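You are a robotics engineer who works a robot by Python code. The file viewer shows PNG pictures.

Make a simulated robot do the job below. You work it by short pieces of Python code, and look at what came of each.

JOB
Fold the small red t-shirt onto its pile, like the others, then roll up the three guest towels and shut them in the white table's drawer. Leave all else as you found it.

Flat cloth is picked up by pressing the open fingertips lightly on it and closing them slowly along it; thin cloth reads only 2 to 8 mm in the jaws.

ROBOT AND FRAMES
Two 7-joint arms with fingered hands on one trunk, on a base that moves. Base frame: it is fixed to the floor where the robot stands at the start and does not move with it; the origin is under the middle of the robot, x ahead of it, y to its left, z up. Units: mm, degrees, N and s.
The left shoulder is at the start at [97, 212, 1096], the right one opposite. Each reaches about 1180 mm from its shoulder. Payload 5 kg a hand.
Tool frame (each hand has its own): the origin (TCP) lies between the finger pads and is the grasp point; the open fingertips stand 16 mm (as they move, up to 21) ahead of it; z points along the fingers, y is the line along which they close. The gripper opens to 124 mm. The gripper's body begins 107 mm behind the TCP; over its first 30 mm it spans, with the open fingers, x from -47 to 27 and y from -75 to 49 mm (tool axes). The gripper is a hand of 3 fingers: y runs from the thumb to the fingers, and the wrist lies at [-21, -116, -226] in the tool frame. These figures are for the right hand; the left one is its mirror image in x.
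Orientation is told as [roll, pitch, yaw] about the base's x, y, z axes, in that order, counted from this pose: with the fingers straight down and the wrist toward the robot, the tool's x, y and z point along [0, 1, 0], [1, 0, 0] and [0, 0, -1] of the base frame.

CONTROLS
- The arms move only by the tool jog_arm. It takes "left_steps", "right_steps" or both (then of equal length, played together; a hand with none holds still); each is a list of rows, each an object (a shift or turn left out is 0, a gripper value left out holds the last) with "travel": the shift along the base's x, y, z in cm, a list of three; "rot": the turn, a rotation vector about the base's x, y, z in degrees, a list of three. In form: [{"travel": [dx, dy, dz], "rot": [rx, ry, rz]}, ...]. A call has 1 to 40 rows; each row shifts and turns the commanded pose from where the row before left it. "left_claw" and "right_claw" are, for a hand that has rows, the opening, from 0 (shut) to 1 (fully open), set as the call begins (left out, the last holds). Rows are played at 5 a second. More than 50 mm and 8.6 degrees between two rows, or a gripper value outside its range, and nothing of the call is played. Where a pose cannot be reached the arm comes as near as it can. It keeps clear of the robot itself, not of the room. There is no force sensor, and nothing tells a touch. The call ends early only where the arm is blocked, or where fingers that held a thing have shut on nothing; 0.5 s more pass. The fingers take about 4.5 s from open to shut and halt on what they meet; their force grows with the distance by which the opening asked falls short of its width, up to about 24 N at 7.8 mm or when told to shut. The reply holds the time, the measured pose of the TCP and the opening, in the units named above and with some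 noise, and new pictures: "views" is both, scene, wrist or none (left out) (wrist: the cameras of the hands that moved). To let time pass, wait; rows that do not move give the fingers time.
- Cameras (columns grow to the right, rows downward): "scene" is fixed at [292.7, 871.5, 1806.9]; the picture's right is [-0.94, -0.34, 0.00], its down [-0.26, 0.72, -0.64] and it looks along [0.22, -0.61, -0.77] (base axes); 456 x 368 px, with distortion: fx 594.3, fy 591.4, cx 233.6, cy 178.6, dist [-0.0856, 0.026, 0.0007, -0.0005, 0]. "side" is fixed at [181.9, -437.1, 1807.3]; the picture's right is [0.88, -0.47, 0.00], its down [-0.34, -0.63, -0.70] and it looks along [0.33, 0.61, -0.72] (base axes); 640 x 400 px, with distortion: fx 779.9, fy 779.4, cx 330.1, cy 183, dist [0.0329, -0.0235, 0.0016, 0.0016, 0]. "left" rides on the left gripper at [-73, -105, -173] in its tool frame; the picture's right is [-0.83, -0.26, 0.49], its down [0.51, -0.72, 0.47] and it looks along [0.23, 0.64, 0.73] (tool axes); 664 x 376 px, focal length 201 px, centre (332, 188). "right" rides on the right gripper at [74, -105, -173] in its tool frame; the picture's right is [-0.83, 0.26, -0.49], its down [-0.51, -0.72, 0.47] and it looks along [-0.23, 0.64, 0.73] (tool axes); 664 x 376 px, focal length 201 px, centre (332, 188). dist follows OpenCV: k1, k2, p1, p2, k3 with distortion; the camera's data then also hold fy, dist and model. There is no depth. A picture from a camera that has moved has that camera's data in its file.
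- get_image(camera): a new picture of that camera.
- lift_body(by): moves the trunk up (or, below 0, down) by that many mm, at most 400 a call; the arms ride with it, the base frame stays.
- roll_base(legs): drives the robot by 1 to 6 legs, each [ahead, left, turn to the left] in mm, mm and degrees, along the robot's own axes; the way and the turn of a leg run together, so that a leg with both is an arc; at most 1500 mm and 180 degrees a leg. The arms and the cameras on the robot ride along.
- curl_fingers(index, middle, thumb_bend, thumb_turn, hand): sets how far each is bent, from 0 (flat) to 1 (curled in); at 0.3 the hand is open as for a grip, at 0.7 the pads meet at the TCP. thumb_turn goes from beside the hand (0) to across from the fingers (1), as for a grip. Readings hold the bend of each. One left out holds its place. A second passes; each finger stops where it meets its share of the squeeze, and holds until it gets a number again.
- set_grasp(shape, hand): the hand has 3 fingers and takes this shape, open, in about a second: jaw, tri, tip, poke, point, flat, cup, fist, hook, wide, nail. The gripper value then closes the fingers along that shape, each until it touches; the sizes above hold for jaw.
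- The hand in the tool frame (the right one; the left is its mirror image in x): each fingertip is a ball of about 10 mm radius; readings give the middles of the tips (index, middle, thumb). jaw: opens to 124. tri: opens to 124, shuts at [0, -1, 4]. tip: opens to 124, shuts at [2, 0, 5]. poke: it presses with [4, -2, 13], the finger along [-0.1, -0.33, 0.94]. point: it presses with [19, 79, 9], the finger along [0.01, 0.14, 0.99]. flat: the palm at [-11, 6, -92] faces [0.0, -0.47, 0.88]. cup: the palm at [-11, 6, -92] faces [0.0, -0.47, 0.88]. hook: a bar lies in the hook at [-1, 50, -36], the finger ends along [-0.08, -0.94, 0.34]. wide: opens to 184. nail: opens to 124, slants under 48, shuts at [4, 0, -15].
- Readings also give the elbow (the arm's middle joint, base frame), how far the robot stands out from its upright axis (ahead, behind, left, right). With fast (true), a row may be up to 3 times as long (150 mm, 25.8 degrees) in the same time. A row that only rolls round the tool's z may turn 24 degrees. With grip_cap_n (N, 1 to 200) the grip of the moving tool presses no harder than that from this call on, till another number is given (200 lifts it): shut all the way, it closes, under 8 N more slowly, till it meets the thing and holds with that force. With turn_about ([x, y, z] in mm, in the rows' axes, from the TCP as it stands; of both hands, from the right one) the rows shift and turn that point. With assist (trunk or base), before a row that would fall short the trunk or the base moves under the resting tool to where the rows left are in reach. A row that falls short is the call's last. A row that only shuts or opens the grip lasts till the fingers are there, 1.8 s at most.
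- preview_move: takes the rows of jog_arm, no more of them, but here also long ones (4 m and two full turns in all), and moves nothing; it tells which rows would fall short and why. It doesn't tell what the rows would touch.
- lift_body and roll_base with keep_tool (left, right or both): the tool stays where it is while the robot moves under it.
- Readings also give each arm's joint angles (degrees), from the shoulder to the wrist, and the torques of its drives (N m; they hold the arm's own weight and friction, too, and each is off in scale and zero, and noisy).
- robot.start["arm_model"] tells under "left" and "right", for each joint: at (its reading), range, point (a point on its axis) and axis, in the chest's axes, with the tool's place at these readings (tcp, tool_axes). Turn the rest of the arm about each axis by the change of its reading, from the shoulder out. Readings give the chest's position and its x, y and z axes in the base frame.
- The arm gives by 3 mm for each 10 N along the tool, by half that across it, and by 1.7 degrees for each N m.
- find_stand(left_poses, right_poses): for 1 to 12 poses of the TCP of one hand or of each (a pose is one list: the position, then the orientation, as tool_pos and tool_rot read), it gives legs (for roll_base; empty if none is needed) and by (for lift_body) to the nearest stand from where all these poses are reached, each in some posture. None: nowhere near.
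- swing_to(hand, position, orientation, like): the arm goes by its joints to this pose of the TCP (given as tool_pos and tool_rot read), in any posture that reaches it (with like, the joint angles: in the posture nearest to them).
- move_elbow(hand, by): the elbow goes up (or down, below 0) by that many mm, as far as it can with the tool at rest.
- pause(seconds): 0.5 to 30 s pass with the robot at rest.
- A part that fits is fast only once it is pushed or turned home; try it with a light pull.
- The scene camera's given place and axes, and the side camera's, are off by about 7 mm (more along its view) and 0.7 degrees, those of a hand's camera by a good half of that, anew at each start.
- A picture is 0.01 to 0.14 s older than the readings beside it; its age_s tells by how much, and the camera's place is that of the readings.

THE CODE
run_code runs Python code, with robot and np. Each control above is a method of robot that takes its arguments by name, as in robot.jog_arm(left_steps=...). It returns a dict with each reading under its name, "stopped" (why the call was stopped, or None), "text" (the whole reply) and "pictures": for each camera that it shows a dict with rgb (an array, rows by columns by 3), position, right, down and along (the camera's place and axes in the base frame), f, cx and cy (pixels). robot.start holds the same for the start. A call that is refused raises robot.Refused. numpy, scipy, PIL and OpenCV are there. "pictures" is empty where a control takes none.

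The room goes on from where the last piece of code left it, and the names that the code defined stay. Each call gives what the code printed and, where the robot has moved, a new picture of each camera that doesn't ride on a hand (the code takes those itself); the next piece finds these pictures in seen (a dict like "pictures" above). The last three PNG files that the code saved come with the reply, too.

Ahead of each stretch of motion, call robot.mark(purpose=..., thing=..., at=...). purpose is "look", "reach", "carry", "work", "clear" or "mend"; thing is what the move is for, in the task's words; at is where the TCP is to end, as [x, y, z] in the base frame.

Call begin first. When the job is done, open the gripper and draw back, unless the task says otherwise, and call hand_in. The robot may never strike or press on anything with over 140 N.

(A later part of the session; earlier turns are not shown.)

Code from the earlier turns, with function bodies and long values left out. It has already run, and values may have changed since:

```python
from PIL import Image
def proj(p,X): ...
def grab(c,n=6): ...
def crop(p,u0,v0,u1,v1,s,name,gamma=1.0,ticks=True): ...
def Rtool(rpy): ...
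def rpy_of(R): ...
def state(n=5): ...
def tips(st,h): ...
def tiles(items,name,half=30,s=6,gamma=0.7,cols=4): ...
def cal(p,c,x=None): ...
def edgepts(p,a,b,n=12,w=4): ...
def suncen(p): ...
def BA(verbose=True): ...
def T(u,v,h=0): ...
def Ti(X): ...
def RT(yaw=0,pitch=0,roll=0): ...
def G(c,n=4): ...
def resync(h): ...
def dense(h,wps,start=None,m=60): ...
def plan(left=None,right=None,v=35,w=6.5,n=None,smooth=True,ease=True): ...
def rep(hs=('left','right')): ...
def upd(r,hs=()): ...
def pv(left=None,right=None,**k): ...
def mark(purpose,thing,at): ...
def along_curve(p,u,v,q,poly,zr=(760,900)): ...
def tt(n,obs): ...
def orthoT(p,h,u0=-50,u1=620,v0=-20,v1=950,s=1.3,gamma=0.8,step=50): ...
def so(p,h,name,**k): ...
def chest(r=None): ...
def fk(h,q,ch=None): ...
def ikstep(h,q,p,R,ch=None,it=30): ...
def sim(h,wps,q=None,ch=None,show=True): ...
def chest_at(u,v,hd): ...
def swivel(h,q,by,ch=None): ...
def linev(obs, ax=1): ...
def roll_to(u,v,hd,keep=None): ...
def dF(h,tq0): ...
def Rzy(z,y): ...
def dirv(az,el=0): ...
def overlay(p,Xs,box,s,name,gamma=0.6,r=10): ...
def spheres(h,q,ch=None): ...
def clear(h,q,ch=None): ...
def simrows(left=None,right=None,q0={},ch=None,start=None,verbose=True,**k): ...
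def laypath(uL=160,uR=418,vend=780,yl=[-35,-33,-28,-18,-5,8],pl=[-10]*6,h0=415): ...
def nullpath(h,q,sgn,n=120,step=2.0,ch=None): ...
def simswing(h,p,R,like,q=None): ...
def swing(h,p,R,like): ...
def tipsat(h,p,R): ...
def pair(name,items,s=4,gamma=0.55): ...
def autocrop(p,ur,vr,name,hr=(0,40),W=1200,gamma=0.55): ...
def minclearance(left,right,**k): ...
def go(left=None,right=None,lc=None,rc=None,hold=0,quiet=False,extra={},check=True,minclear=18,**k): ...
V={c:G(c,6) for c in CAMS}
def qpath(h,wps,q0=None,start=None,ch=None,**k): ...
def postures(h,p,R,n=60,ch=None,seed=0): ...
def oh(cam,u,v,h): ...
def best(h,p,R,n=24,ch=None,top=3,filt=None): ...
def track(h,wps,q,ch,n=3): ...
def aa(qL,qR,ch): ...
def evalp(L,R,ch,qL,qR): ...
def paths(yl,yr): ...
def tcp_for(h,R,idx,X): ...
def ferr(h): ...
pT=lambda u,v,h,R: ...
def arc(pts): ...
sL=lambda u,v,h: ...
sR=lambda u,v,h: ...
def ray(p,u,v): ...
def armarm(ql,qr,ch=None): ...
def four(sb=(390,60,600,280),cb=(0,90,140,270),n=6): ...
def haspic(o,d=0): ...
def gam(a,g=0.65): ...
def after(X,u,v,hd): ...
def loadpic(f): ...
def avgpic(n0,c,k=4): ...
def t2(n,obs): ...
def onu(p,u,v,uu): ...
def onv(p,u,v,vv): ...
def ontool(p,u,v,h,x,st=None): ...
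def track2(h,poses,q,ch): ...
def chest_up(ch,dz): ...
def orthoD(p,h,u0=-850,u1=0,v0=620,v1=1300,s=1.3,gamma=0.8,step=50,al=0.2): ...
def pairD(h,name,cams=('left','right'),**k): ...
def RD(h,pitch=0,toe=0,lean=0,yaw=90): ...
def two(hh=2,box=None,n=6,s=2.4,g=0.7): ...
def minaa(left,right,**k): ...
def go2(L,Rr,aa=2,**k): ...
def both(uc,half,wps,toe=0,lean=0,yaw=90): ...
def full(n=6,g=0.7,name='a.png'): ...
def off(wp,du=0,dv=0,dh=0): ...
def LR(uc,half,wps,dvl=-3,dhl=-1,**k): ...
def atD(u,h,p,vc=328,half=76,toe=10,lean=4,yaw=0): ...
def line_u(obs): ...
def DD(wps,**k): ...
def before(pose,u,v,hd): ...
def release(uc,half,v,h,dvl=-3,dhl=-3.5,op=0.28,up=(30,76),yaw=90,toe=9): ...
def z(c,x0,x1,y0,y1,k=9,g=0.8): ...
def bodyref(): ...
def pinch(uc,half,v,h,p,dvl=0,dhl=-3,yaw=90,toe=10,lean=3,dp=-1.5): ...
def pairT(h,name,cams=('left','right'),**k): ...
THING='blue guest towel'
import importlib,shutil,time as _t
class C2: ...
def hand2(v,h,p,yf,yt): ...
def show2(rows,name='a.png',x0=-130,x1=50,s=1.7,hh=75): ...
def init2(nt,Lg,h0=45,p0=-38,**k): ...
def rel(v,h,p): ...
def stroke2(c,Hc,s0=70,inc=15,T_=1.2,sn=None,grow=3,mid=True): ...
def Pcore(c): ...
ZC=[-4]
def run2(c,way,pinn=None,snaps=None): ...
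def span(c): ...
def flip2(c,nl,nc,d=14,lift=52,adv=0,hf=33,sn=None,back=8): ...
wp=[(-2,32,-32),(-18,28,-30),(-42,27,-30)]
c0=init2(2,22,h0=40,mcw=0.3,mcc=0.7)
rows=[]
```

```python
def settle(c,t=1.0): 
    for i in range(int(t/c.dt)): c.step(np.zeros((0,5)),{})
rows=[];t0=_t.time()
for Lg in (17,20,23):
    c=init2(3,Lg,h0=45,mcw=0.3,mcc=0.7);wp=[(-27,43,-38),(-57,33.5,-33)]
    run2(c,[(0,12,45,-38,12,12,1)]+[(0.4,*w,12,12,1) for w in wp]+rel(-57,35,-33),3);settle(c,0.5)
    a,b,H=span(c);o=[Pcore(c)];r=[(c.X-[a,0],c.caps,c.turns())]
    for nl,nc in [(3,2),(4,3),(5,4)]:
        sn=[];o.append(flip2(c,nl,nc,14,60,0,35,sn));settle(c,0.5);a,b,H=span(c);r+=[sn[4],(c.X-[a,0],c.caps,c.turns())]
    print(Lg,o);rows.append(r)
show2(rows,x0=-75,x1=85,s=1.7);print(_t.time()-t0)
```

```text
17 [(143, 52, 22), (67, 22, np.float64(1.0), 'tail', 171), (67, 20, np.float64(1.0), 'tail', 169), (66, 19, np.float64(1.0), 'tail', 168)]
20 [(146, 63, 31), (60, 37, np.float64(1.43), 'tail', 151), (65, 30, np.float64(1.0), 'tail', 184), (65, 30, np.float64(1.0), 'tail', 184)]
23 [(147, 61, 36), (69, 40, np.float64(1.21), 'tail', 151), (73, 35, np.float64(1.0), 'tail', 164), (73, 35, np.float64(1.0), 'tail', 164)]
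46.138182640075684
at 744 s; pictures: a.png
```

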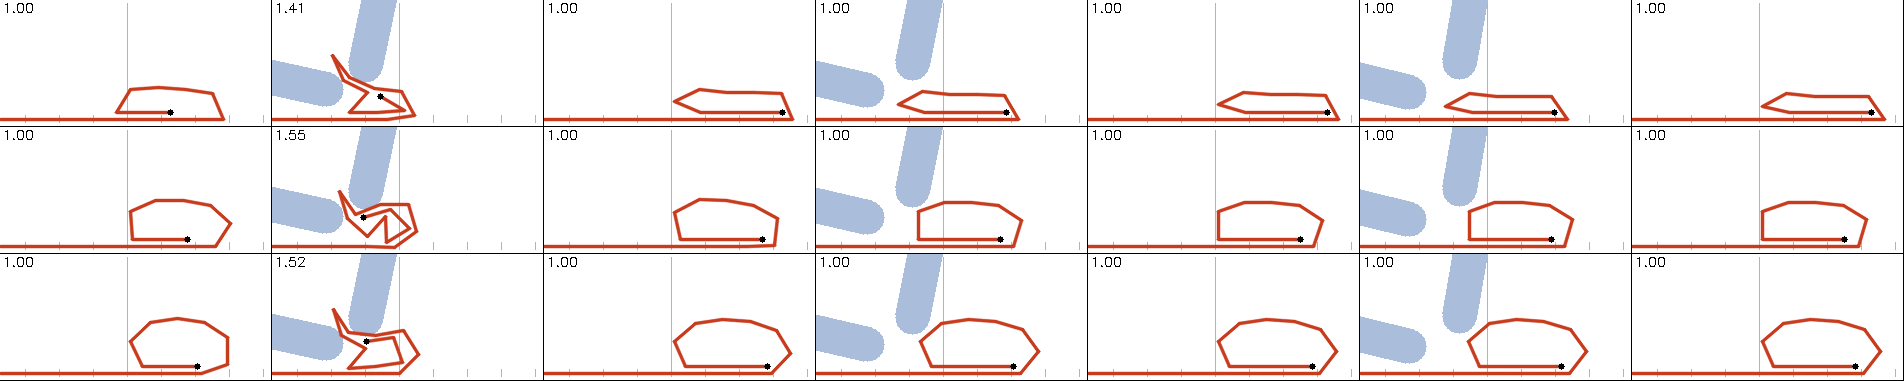

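```python
L,Rr=LR(-622,80,[(854,36,-2),(853.7,20.7,-2)],dvl=-0.5,dhl=-2.7,toe=10,lean=2.3,yaw=93.5)
mark('reach',THING,Rr[-1][0])
go2(L,Rr,aa=-10,v=12)
two(8,(-800,-450,770,940),s=2.5)
```

```text
t 745.3 rows 5 clear (72, 'hand', 'desk', 'left', 4)
left T [-700.6  848.3   20.8] base [-332.8  628.4  796.8] rot [-2.3, -2.0, 95.3] err [1.3 0.2 2.8] 0.0 w 34.1 
   tips [[-9.1, 27.1, 5.3], [15.2, 25.8, 4.3], [0.2, -27.0, 2.8]] tip h [16.8 16.8 17.1] 
   q [45.5, 37.5, -54.7, 111.2, 14.7, -70.7, 56.3] tq [22.22, 6.46, 15.05, 12.34, -0.23, 0.38, 0.02] elb [-656.0, 180.9, 994.8]
right T [-541.5  859.    22.6] base [-179.3  671.5  798.6] rot [2.2, -2.0, 115.2] err [0.6 0.5 1.9] 0.2 w 35.0 
   tips [[8.1, 26.3, 5.3], [-16.8, 25.6, 4.8], [-0.3, -27.1, 2.4]] tip h [18.5 18.1 19.2] 
   q [55.8, 40.2, -65.5, 107.6, 23.8, -61.1, 51.1] tq [39.4, 12.7, 15.89, 11.63, -0.32, 0.43, -0.3] elb [299.9, 383.7, 1043.2]
at 745 s; pictures: scene, side, a.png, b.png
```

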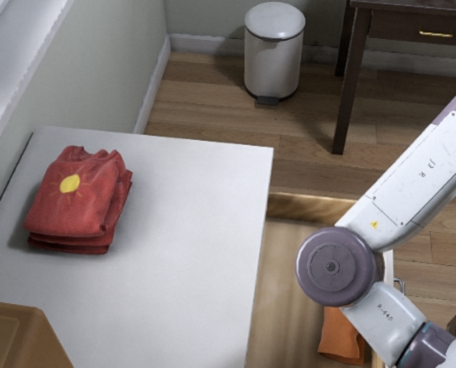

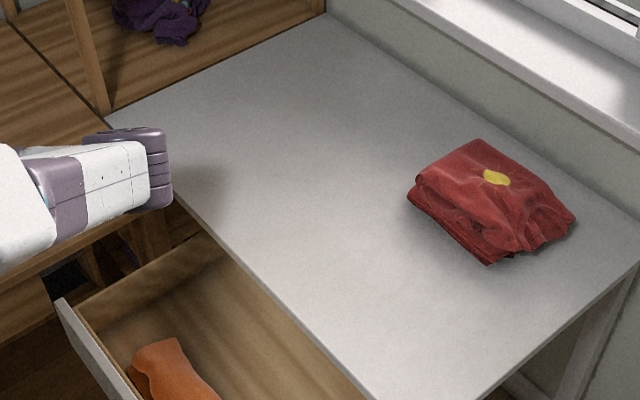

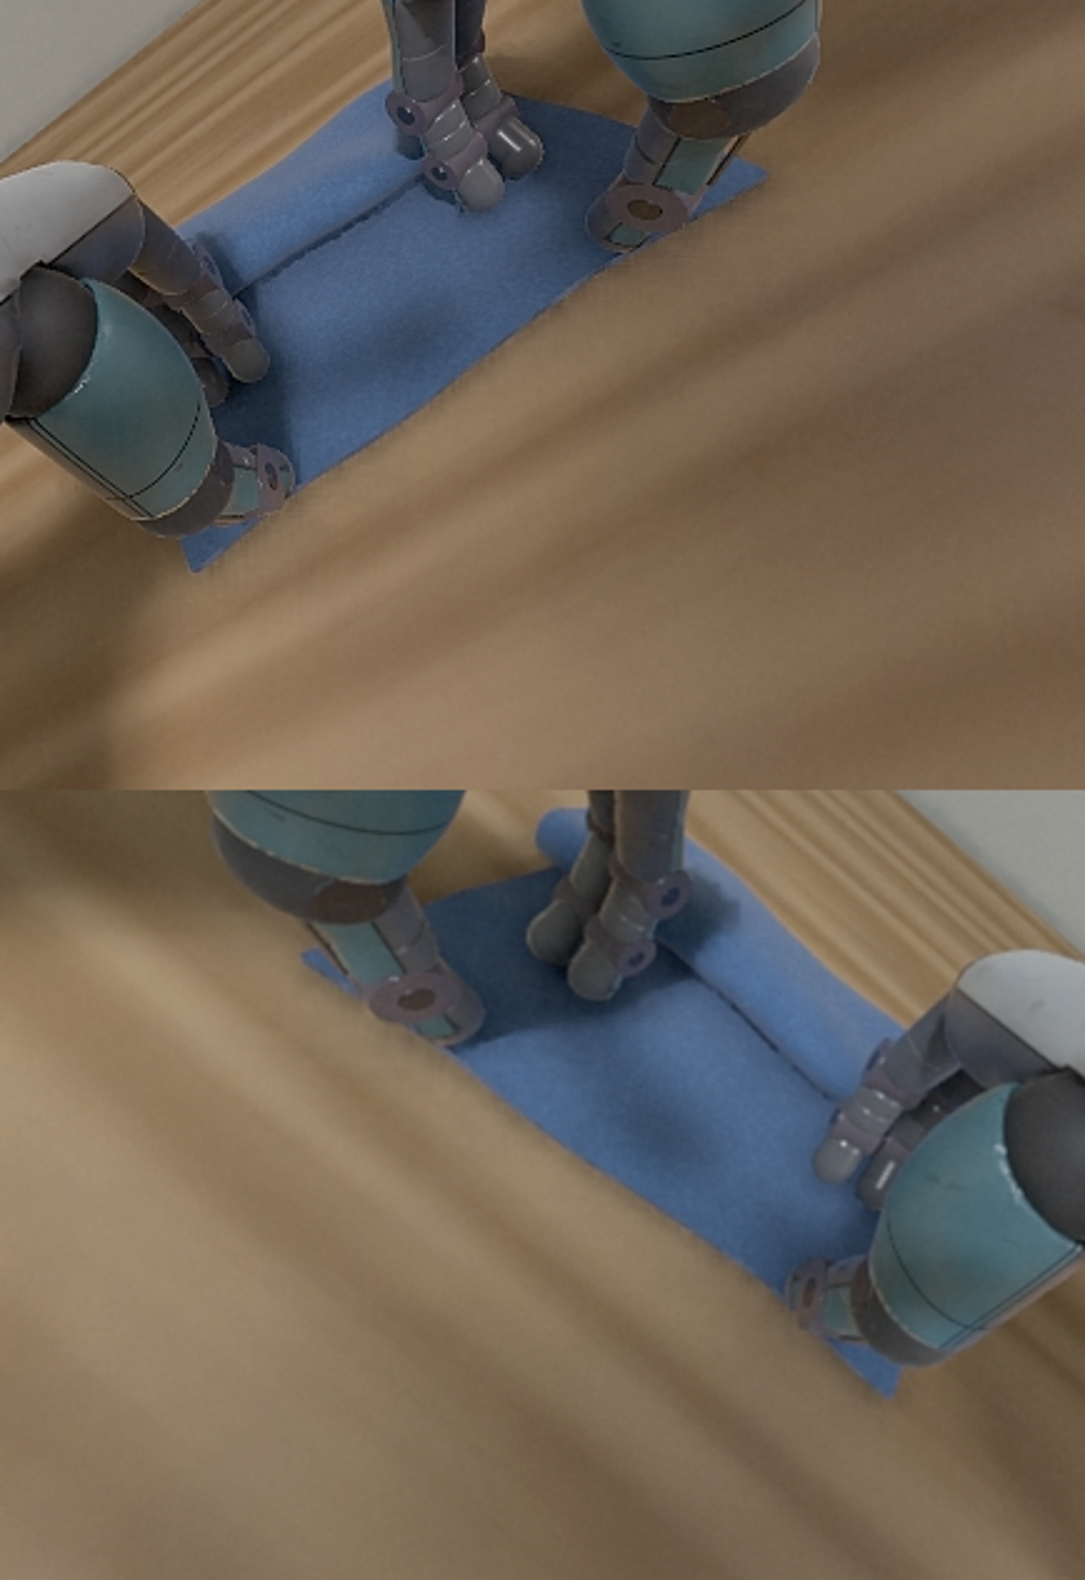

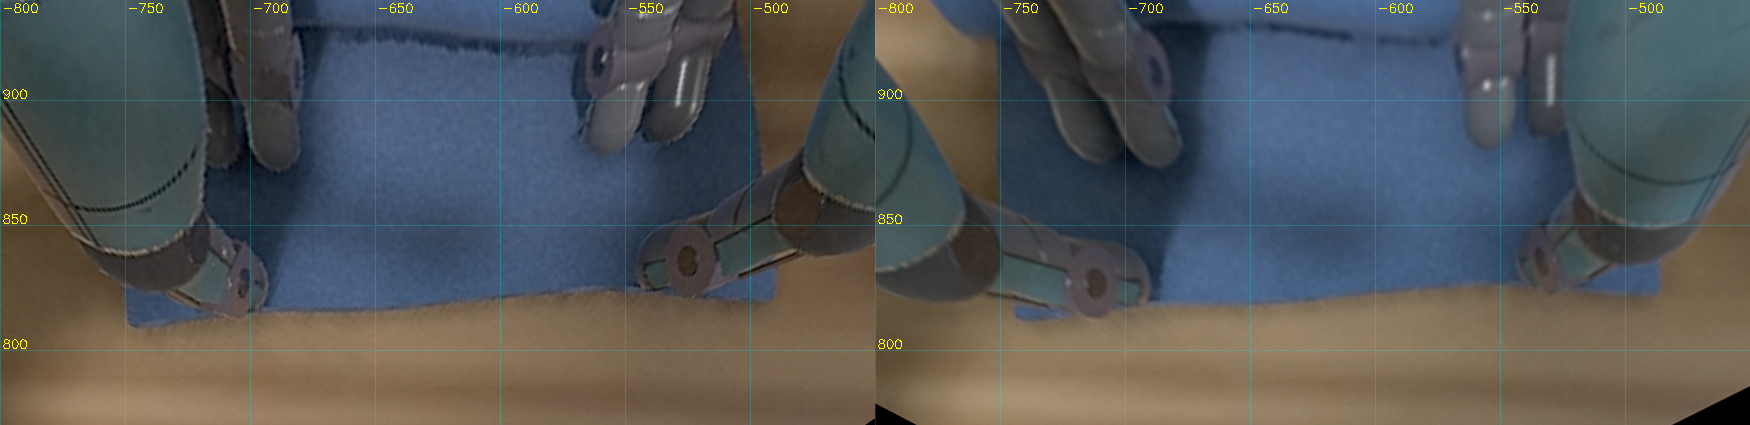

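```python
L,Rr=LR(-622,80,[(853.7,20.5,-2)],dvl=-0.5,dhl=-2.5,toe=10,lean=2.3,yaw=93.5)
go2(L,Rr,aa=-10,n=2,hold=5,lc=0,rc=0,ease=False)
L,Rr=LR(-622,79.5,[(853,60,-2)],dvl=-0.5,dhl=-2,toe=10,lean=2.3,yaw=92.5)
mark('work',THING,Rr[-1][0])
go2(L,Rr,aa=-10,v=16)
two(45,(-800,-450,770,940),s=2.5)
```

```text
t 748.7 rows 7 clear (72, 'hand', 'desk', 'left', 0)
left T [-699.1  848.3   20.9] base [-331.4  628.7  796.9] rot [-2.4, -2.1, 95.2] err [2.7 0.5 2.9] 0.2 w 0.0 
   tips [[-4.0, 6.1, 4.2], [16.5, 3.3, 4.3], [1.3, -14.0, 3.5]] tip h [17.1 16.  16.8] 
   q [45.5, 37.4, -54.7, 111.2, 14.6, -70.7, 56.3] tq [22.95, 8.34, 15.92, 10.72, -0.6, -0.04, -0.1] elb [-655.2, 181.9, 995.1]
right T [-542.9  858.7   23.2] base [-180.6  670.9  799.2] rot [2.3, -2.1, 115.2] err [-0.7 -0.1  2.7] 0.2 w 0.0 
   tips [[6.7, 6.6, 4.2], [-14.7, 2.4, 4.1], [-0.2, -11.8, 4.1]] tip h [19.5 18.6 18.7] 
   q [55.8, 40.2, -65.4, 107.7, 23.7, -61.1, 51.2] tq [39.01, 15.61, 17.4, 10.34, -0.79, 0.04, -0.5] elb [299.9, 383.7, 1043.2]
t 750.2 rows 5 clear (78, 'hand', 'desk', 'left', 0)
left T [-699.7  848.9   58.6] base [-332.1  629.2  834.6] rot [-2.1, -2.1, 94.2] err [1.7 0.2 0.6] 0.3 w 0.0 
   tips [[-4.0, 7.6, 5.2], [16.5, 3.3, 4.3], [1.3, -14.0, 3.5]] tip h [53.8 53.8 54.5] 
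   q [48.0, 38.5, -54.3, 114.3, 17.6, -73.9, 55.3] tq [25.63, 7.62, 19.07, 12.0, -0.81, 0.19, -0.06] elb [-663.9, 192.0, 1009.0]
right T [-543.1  856.2   59.6] base [-180.3  668.5  835.6] rot [2.3, -2.0, 114.7] err [-0.4 -0.3 -0.4] 0.4 w 0.0 
   tips [[6.7, 6.6, 4.2], [-14.7, 2.4, 4.1], [-0.2, -11.8, 4.1]] tip h [55.9 55.  55.1] 
   q [57.7, 41.2, -64.7, 111.1, 25.7, -64.8, 52.0] tq [45.26, 16.22, 20.67, 11.71, -1.05, 0.36, -0.36] elb [305.2, 391.9, 1056.0]
at 750 s; pictures: scene, side, a.png, b.png
```

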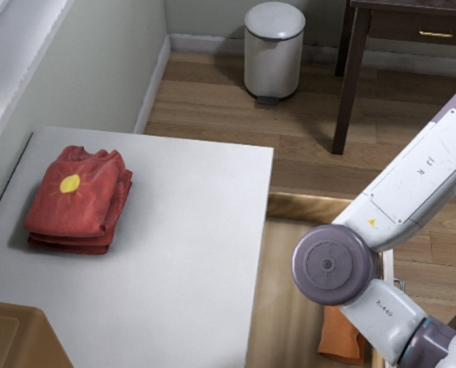

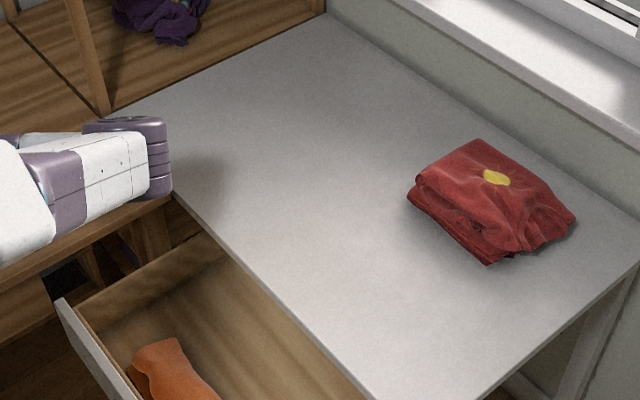

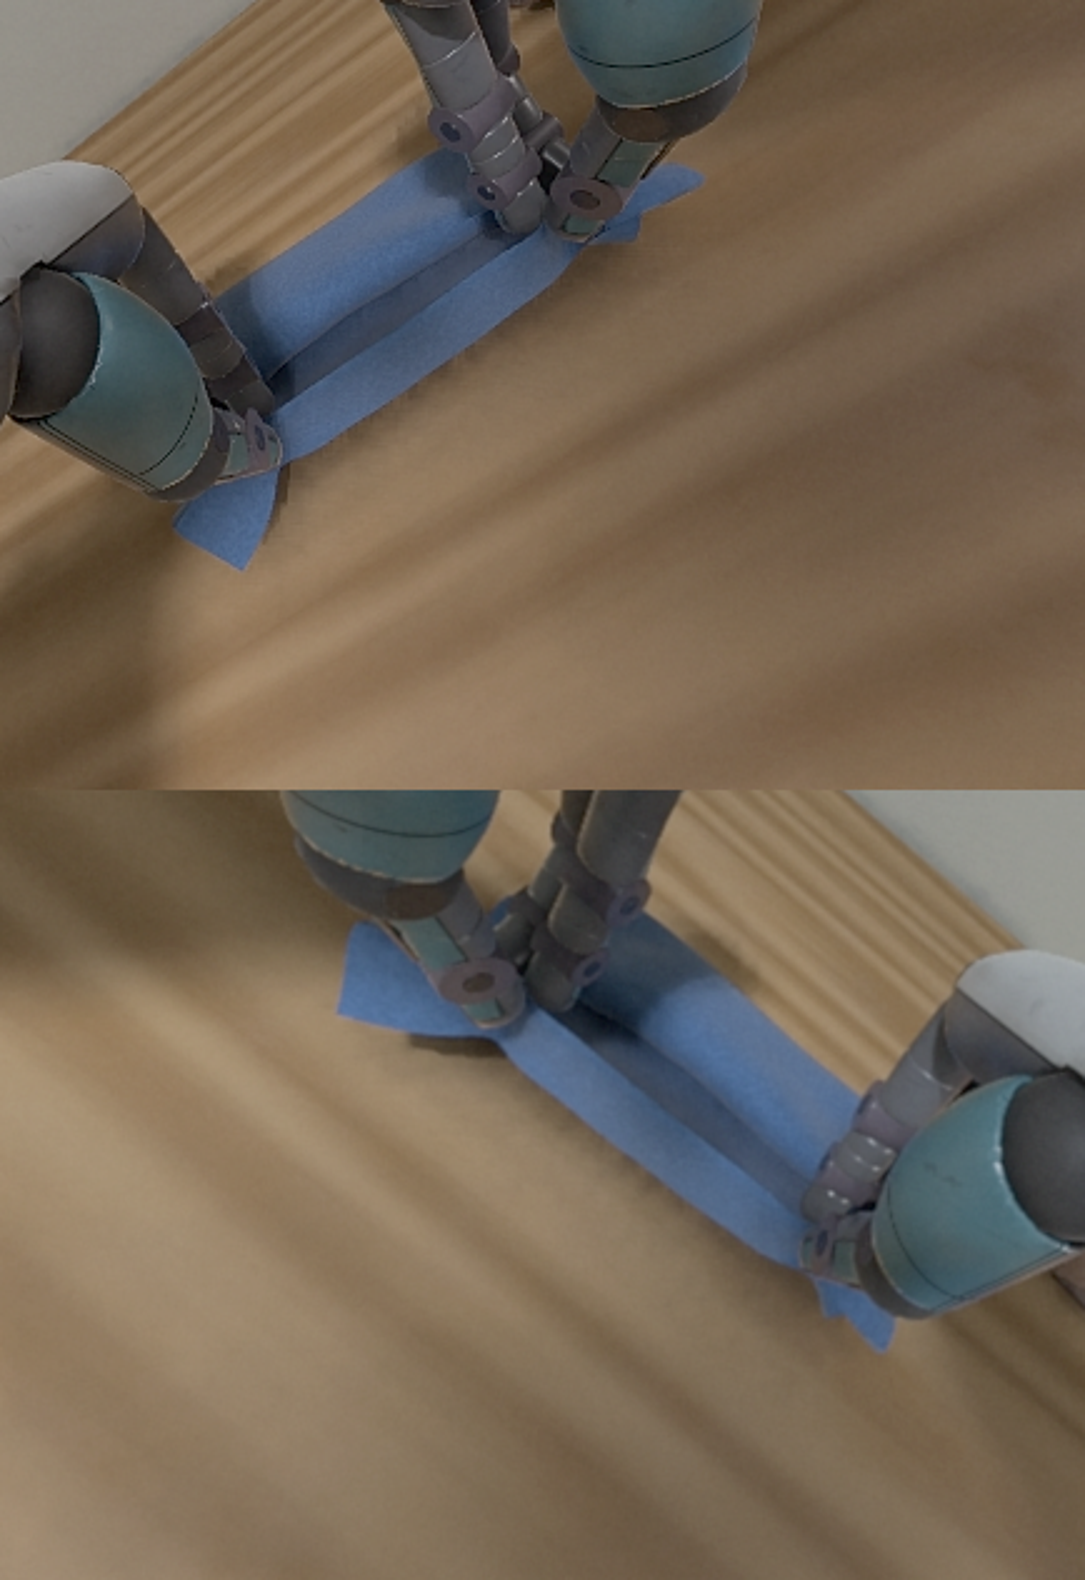

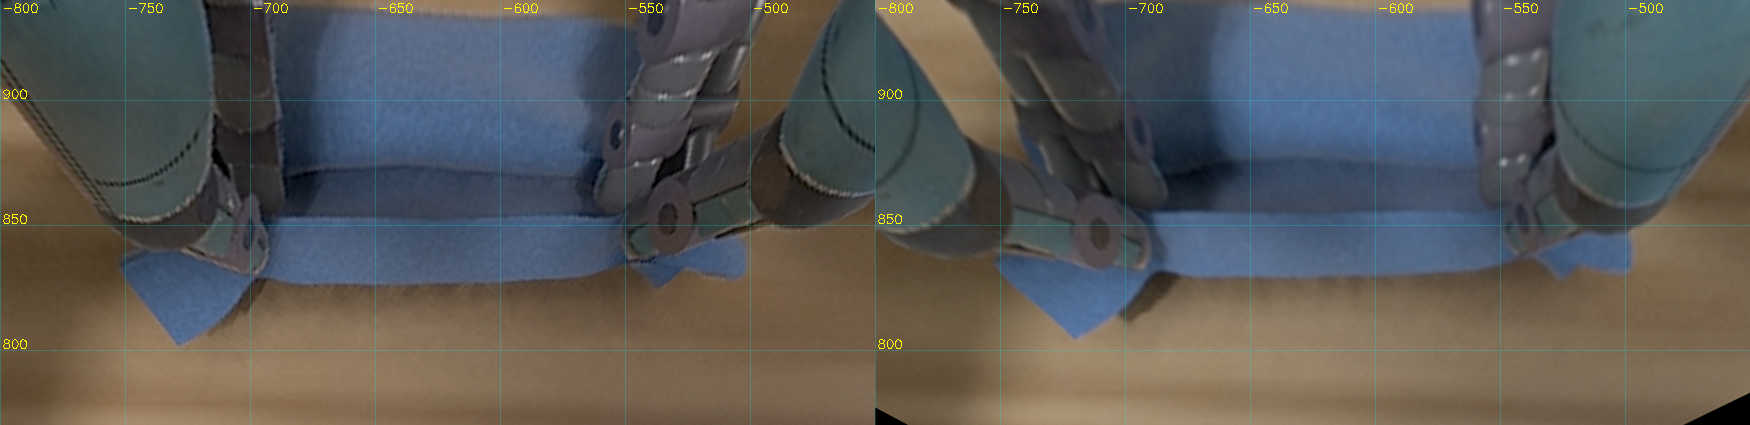

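```python
L,Rr=LR(-630,79.5,[(850,160,-2,{'uc':-624}),(825,300,-2,{'uc':-628}),(792,405,-2)],dvl=-1,dhl=-2,toe=10,lean=2.3,yaw=90.5)
mark('work',THING,Rr[-1][0])
go2(L,Rr,aa=-10,v=32)
full()
```

```text
t 753.3 rows 13 clear (124, 'hand', 'desk', 'left', 0)
left T [-706.7  790.4  403.4] base [-326.9  570.5 1179.4] rot [-2.5, -2.0, 92.2] err [2.8 0.7 0.4] 0.2 w 0.0 
   tips [[-4.0, 7.6, 5.2], [16.5, 3.3, 4.3], [1.3, -14.0, 3.5]] tip h [398.6 398.5 399.4] 
   q [76.3, 40.7, -45.1, 133.1, 50.0, -104.9, 60.4] tq [28.52, 5.41, 19.82, -0.79, -0.85, -0.13, -0.16] elb [-701.0, 305.2, 1164.0]
right T [-550.3  792.4  403.6] base [-174.3  604.5 1179.6] rot [2.2, -2.0, 112.4] err [ 0.2 -0.3 -1.4] 0.1 w 0.0 
   tips [[6.7, 6.6, 4.2], [-14.7, 2.4, 4.1], [-0.2, -11.8, 4.1]] tip h [399.9 399.  399.1] 
   q [80.8, 40.3, -50.5, 130.6, 52.4, -99.5, 58.3] tq [47.62, 9.72, 19.66, 2.21, -1.12, 0.0, -0.28] elb [287.9, 482.1, 1186.1]
at 758 s; pictures: scene, side, a.png
```

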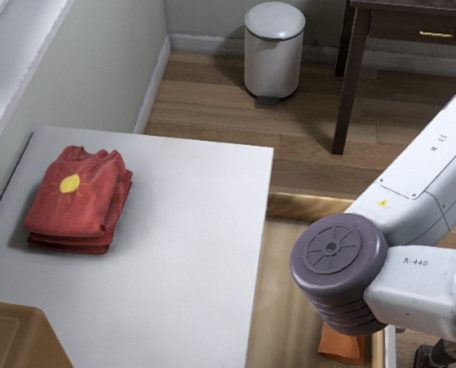

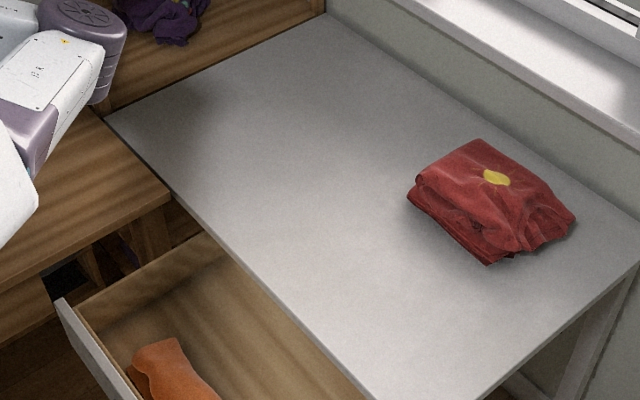

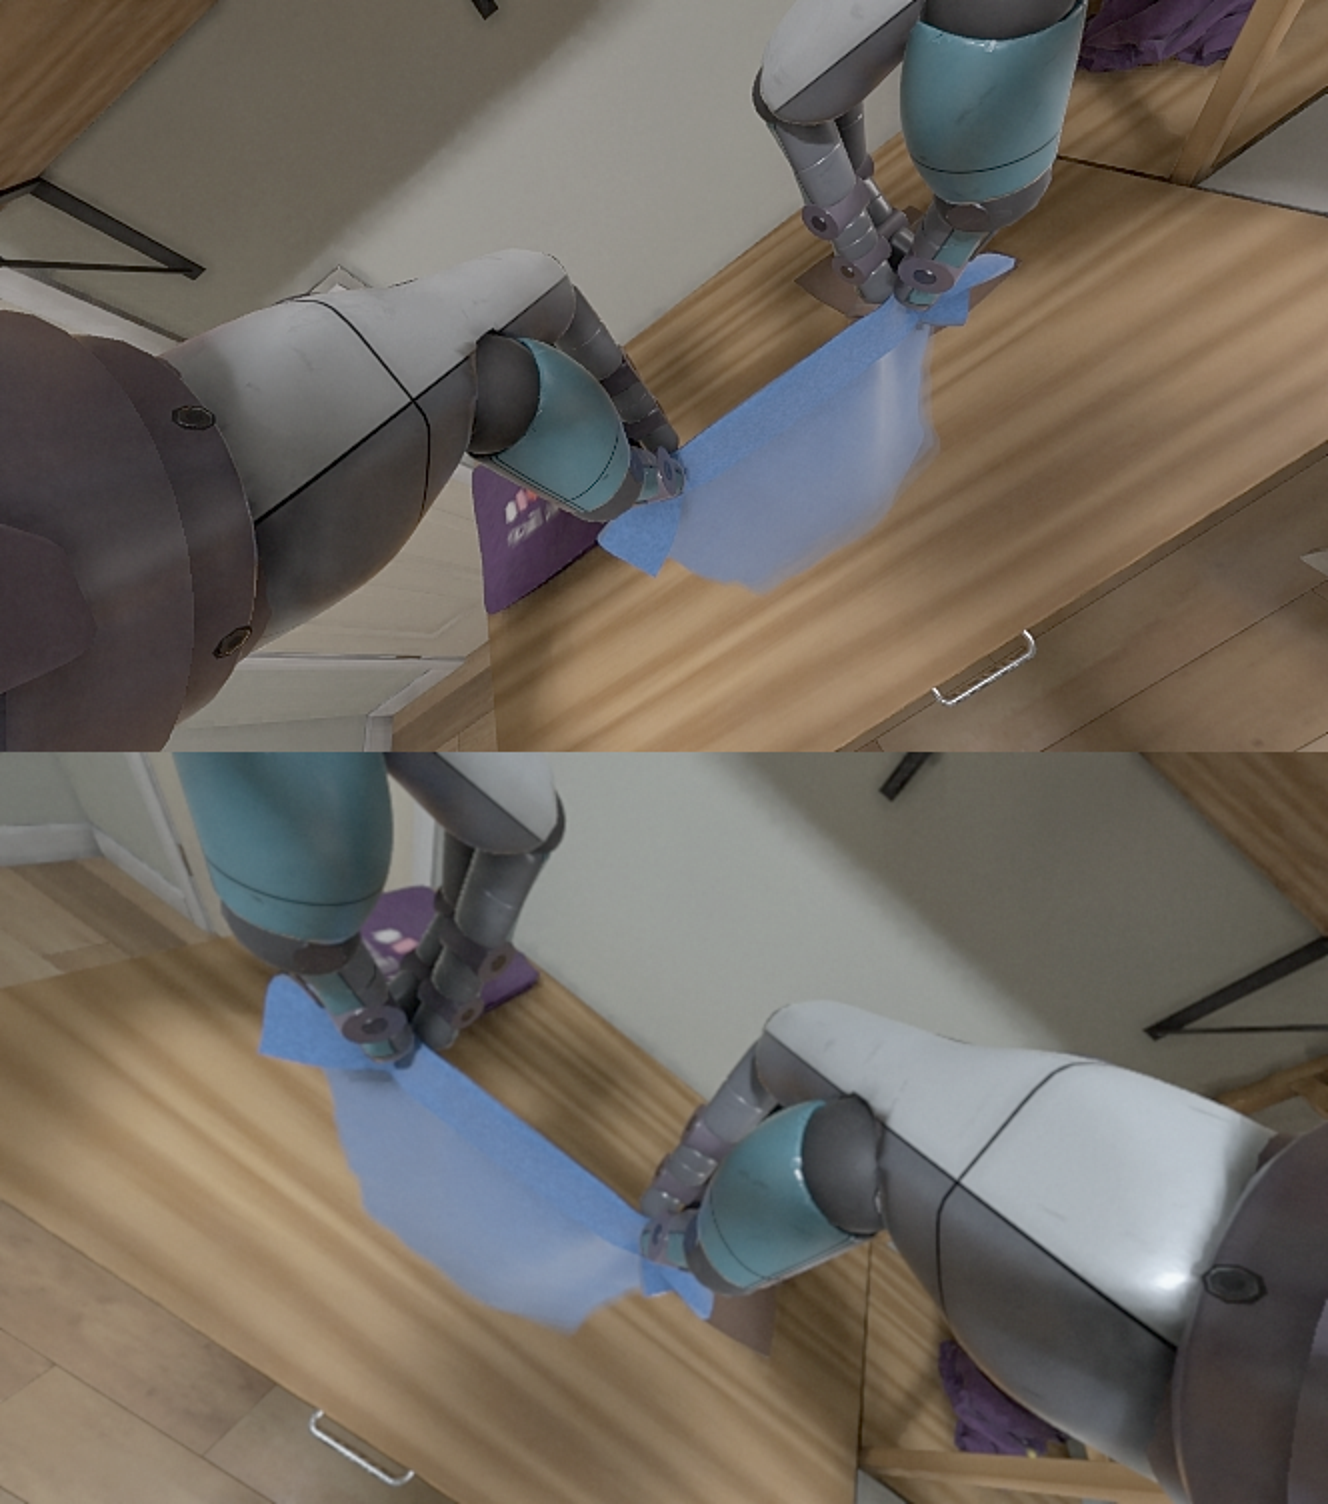

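```python
for c in ['left','right']: V[c]=G(c,1)
Image.fromarray(np.vstack([z('left',280,520,110,320,k=4),z('right',110,350,110,320,k=4)])).save('a.png')
for c in ['left','right']:
    print(c,[(proj(V[c],T(u,792,h)[None])[0]-([280,110] if c=='left' else [110,110])).round()*4 for u in (-755,-505) for h in (250,150,45)])
```

```text
left [array([272., 680.]), array([356., 720.]), array([412., 748.]), array([800., 312.]), array([784., 424.]), array([772., 500.])]
right [array([256., 308.]), array([276., 420.]), array([292., 500.]), array([800., 700.]), array([716., 736.]), array([660., 760.])]
at 758 s; pictures: a.png
```

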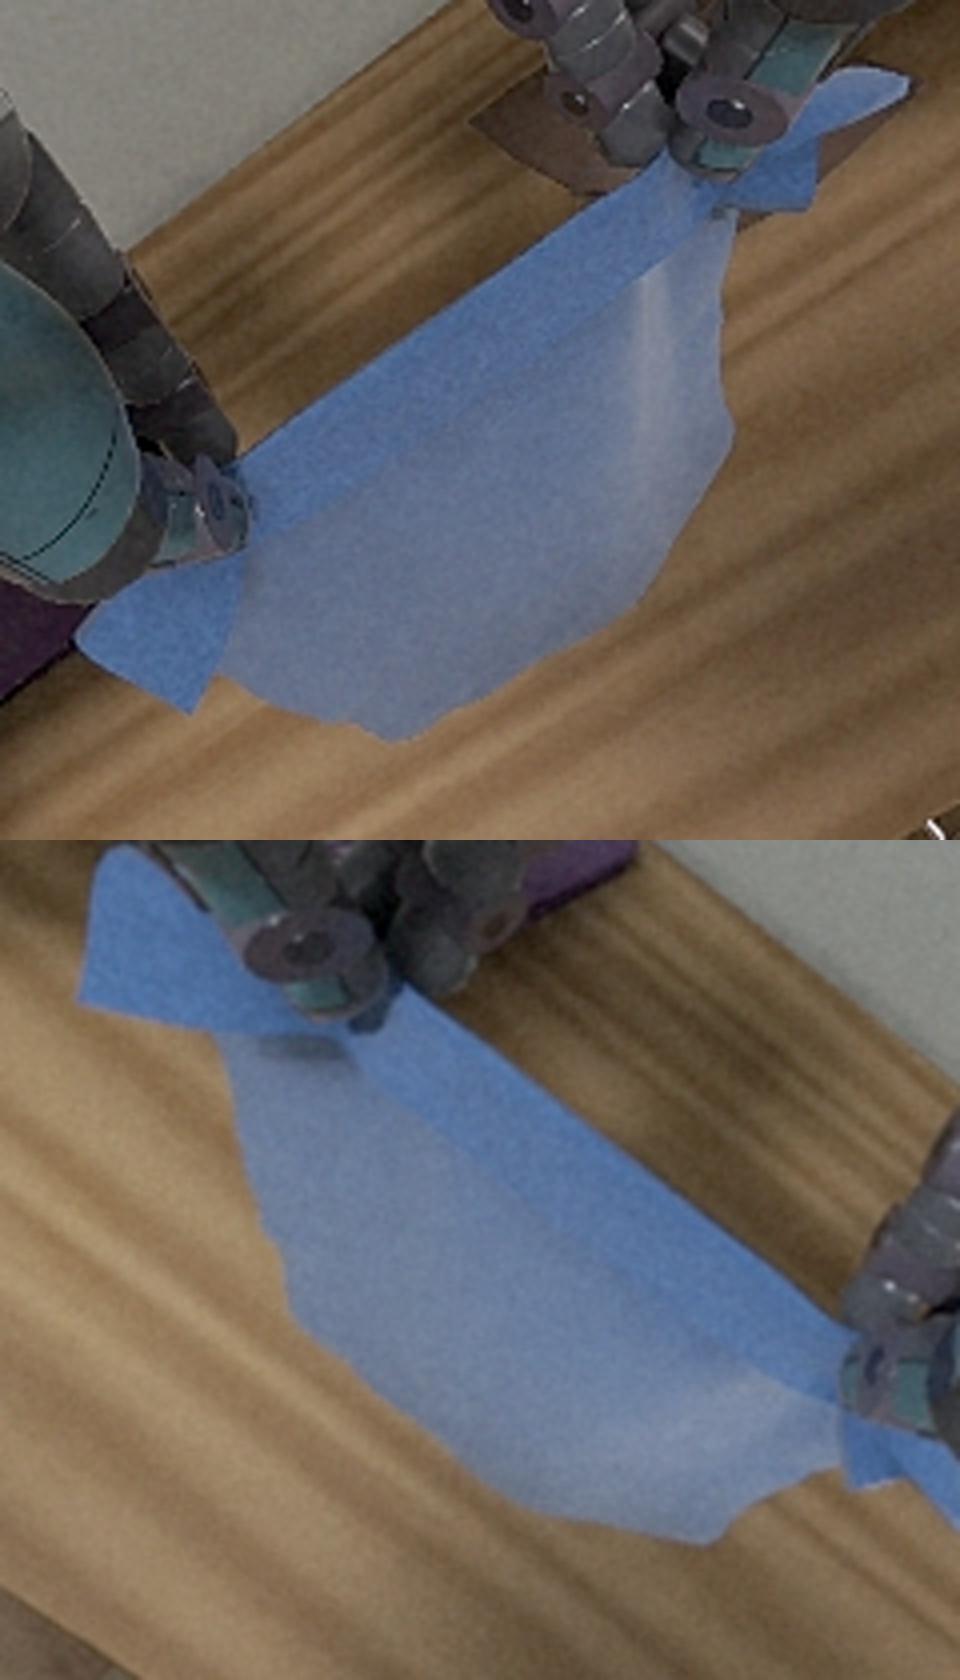

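```python
L,Rr=LR(-634,79.5,[(808,378,-3,{'uc':-631}),(948,228,-6),(1075,100,-14,{'toe':8.5})],dvl=-1,dhl=-2,toe=10,lean=2.3,yaw=90)
mark('work',THING,Rr[-1][0])
go2(L,Rr,aa=-10,v=30)
two(8,(-820,-450,880,1160))
```

```text
t 761.9 rows 16 clear (156, 'hand', 'desk', 'left', 15)
left T [-711.2 1074.6   98.8] base [-389.7  847.7  874.8] rot [-2.3, -13.6, 93.1] err [2.1 1.  0.8] 0.5 w 0.0 
   tips [[-4.0, 7.6, 5.2], [16.5, 3.3, 4.3], [1.4, -12.8, 3.5]] tip h [95.7 94.8 92.3] 
   q [62.5, 31.3, -55.2, 87.0, 20.6, -53.9, 46.5] tq [34.37, 5.79, 21.7, 11.14, -0.72, 1.03, 0.13] elb [-629.2, 295.0, 1051.9]
right T [-554.2 1075.3  100.1] base [-236.1  880.6  876.1] rot [2.5, -13.8, 110.4] err [0.3 0.3 0.1] 0.3 w 0.0 
   tips [[6.9, 5.3, 5.5], [-14.7, 2.4, 4.1], [-0.2, -11.8, 4.1]] tip h [96.3 96.1 93.3] 
   q [66.8, 27.8, -60.9, 83.8, 22.6, -51.5, 46.3] tq [57.83, 8.92, 20.64, 12.02, -0.92, 0.97, -0.27] elb [198.0, 459.9, 1064.9]
at 762 s; pictures: scene, side, a.png, b.png
```

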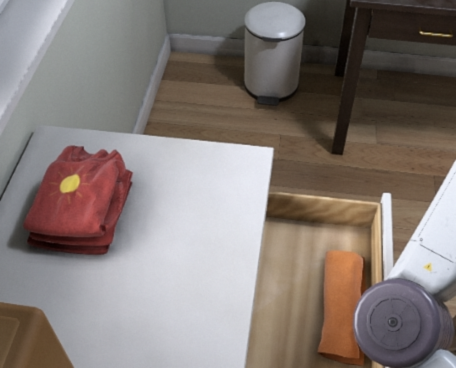

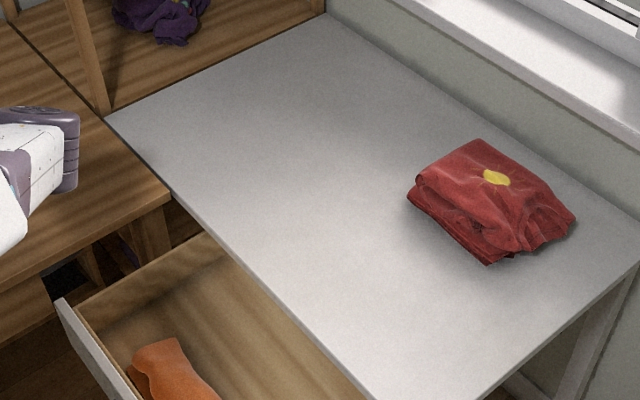

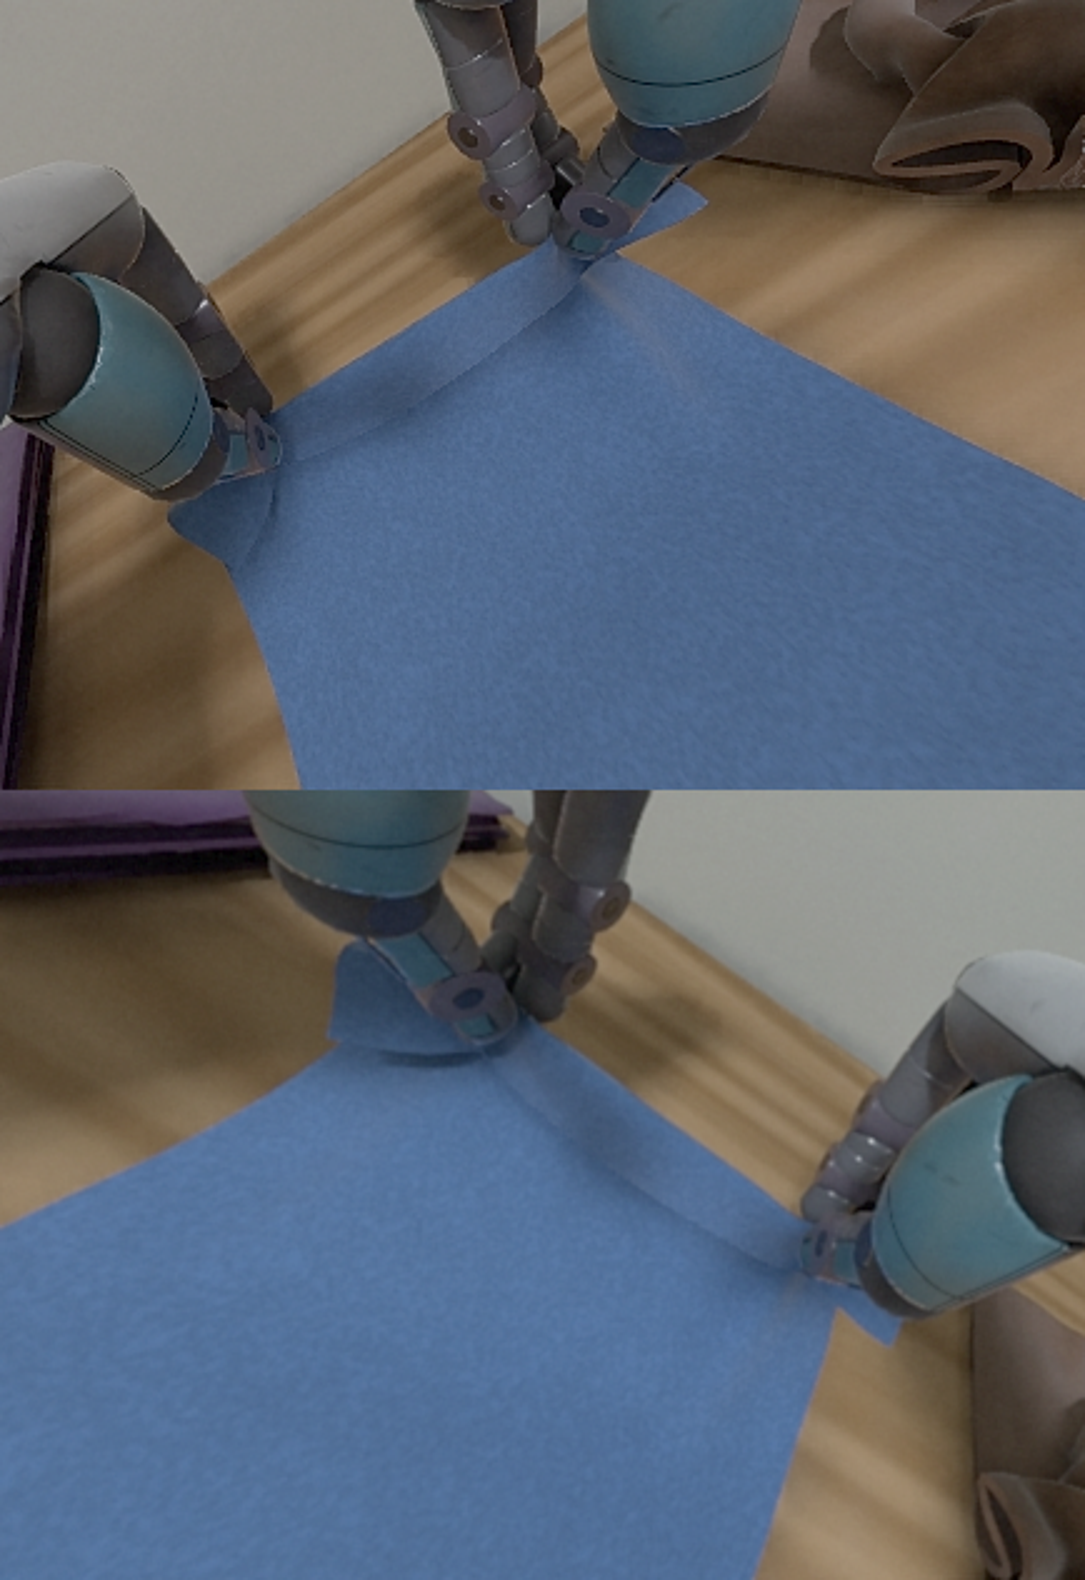

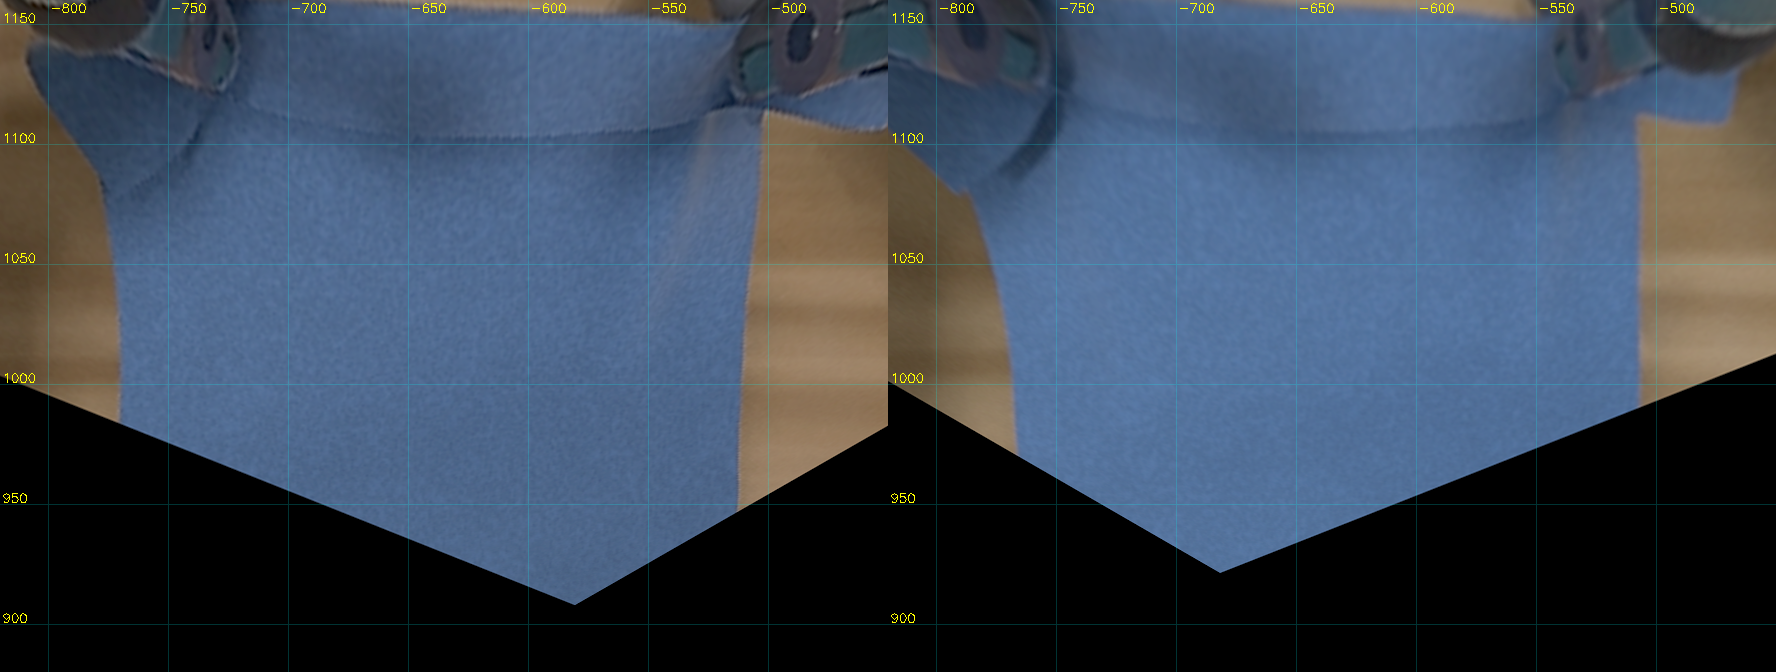

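```python
L,Rr=LR(-635,79.5,[(1093,66,-28,{'toe':7.5}),(1105,45,-38)],dvl=-1,dhl=-1.8,toe=7,lean=2.3,yaw=90)
go2(L,Rr,aa=-10,v=14,w=6)
two(8,(-820,-450,960,1200))
```

```text
t 763.8 rows 6 clear (39, 'fore', 'towels', 'right', 5)
left T [-712.8 1104.    43.6] base [-397.3  876.2  819.6] rot [-2.1, -37.8, 94.8] err [1.6 0.4 0.4] 0.3 w 0.0 
   tips [[-4.0, 7.6, 5.2], [16.2, 4.0, 4.7], [1.4, -12.8, 3.5]] tip h [44.3 41.9 33. ] 
   q [47.3, 24.4, -44.1, 80.3, -23.5, -30.7, 66.7] tq [31.46, 4.25, 16.71, 16.28, -0.57, 0.73, 0.17] elb [-569.8, 235.1, 962.1]
right T [-555.3 1105.7   44.7] base [-243.4  910.1  820.7] rot [2.2, -37.8, 109.1] err [ 0.1  0.7 -0.3] 0.3 w 0.0 
   tips [[6.1, 4.8, 4.5], [-14.7, 2.4, 4.1], [-0.2, -11.8, 4.1]] tip h [44.3 42.5 34.2] 
   q [51.0, 21.2, -48.7, 76.9, -22.1, -28.1, 66.1] tq [51.59, 6.58, 16.36, 17.76, -0.86, 0.44, -0.2] elb [162.0, 381.9, 969.0]
at 764 s; pictures: scene, side, a.png, b.png
```

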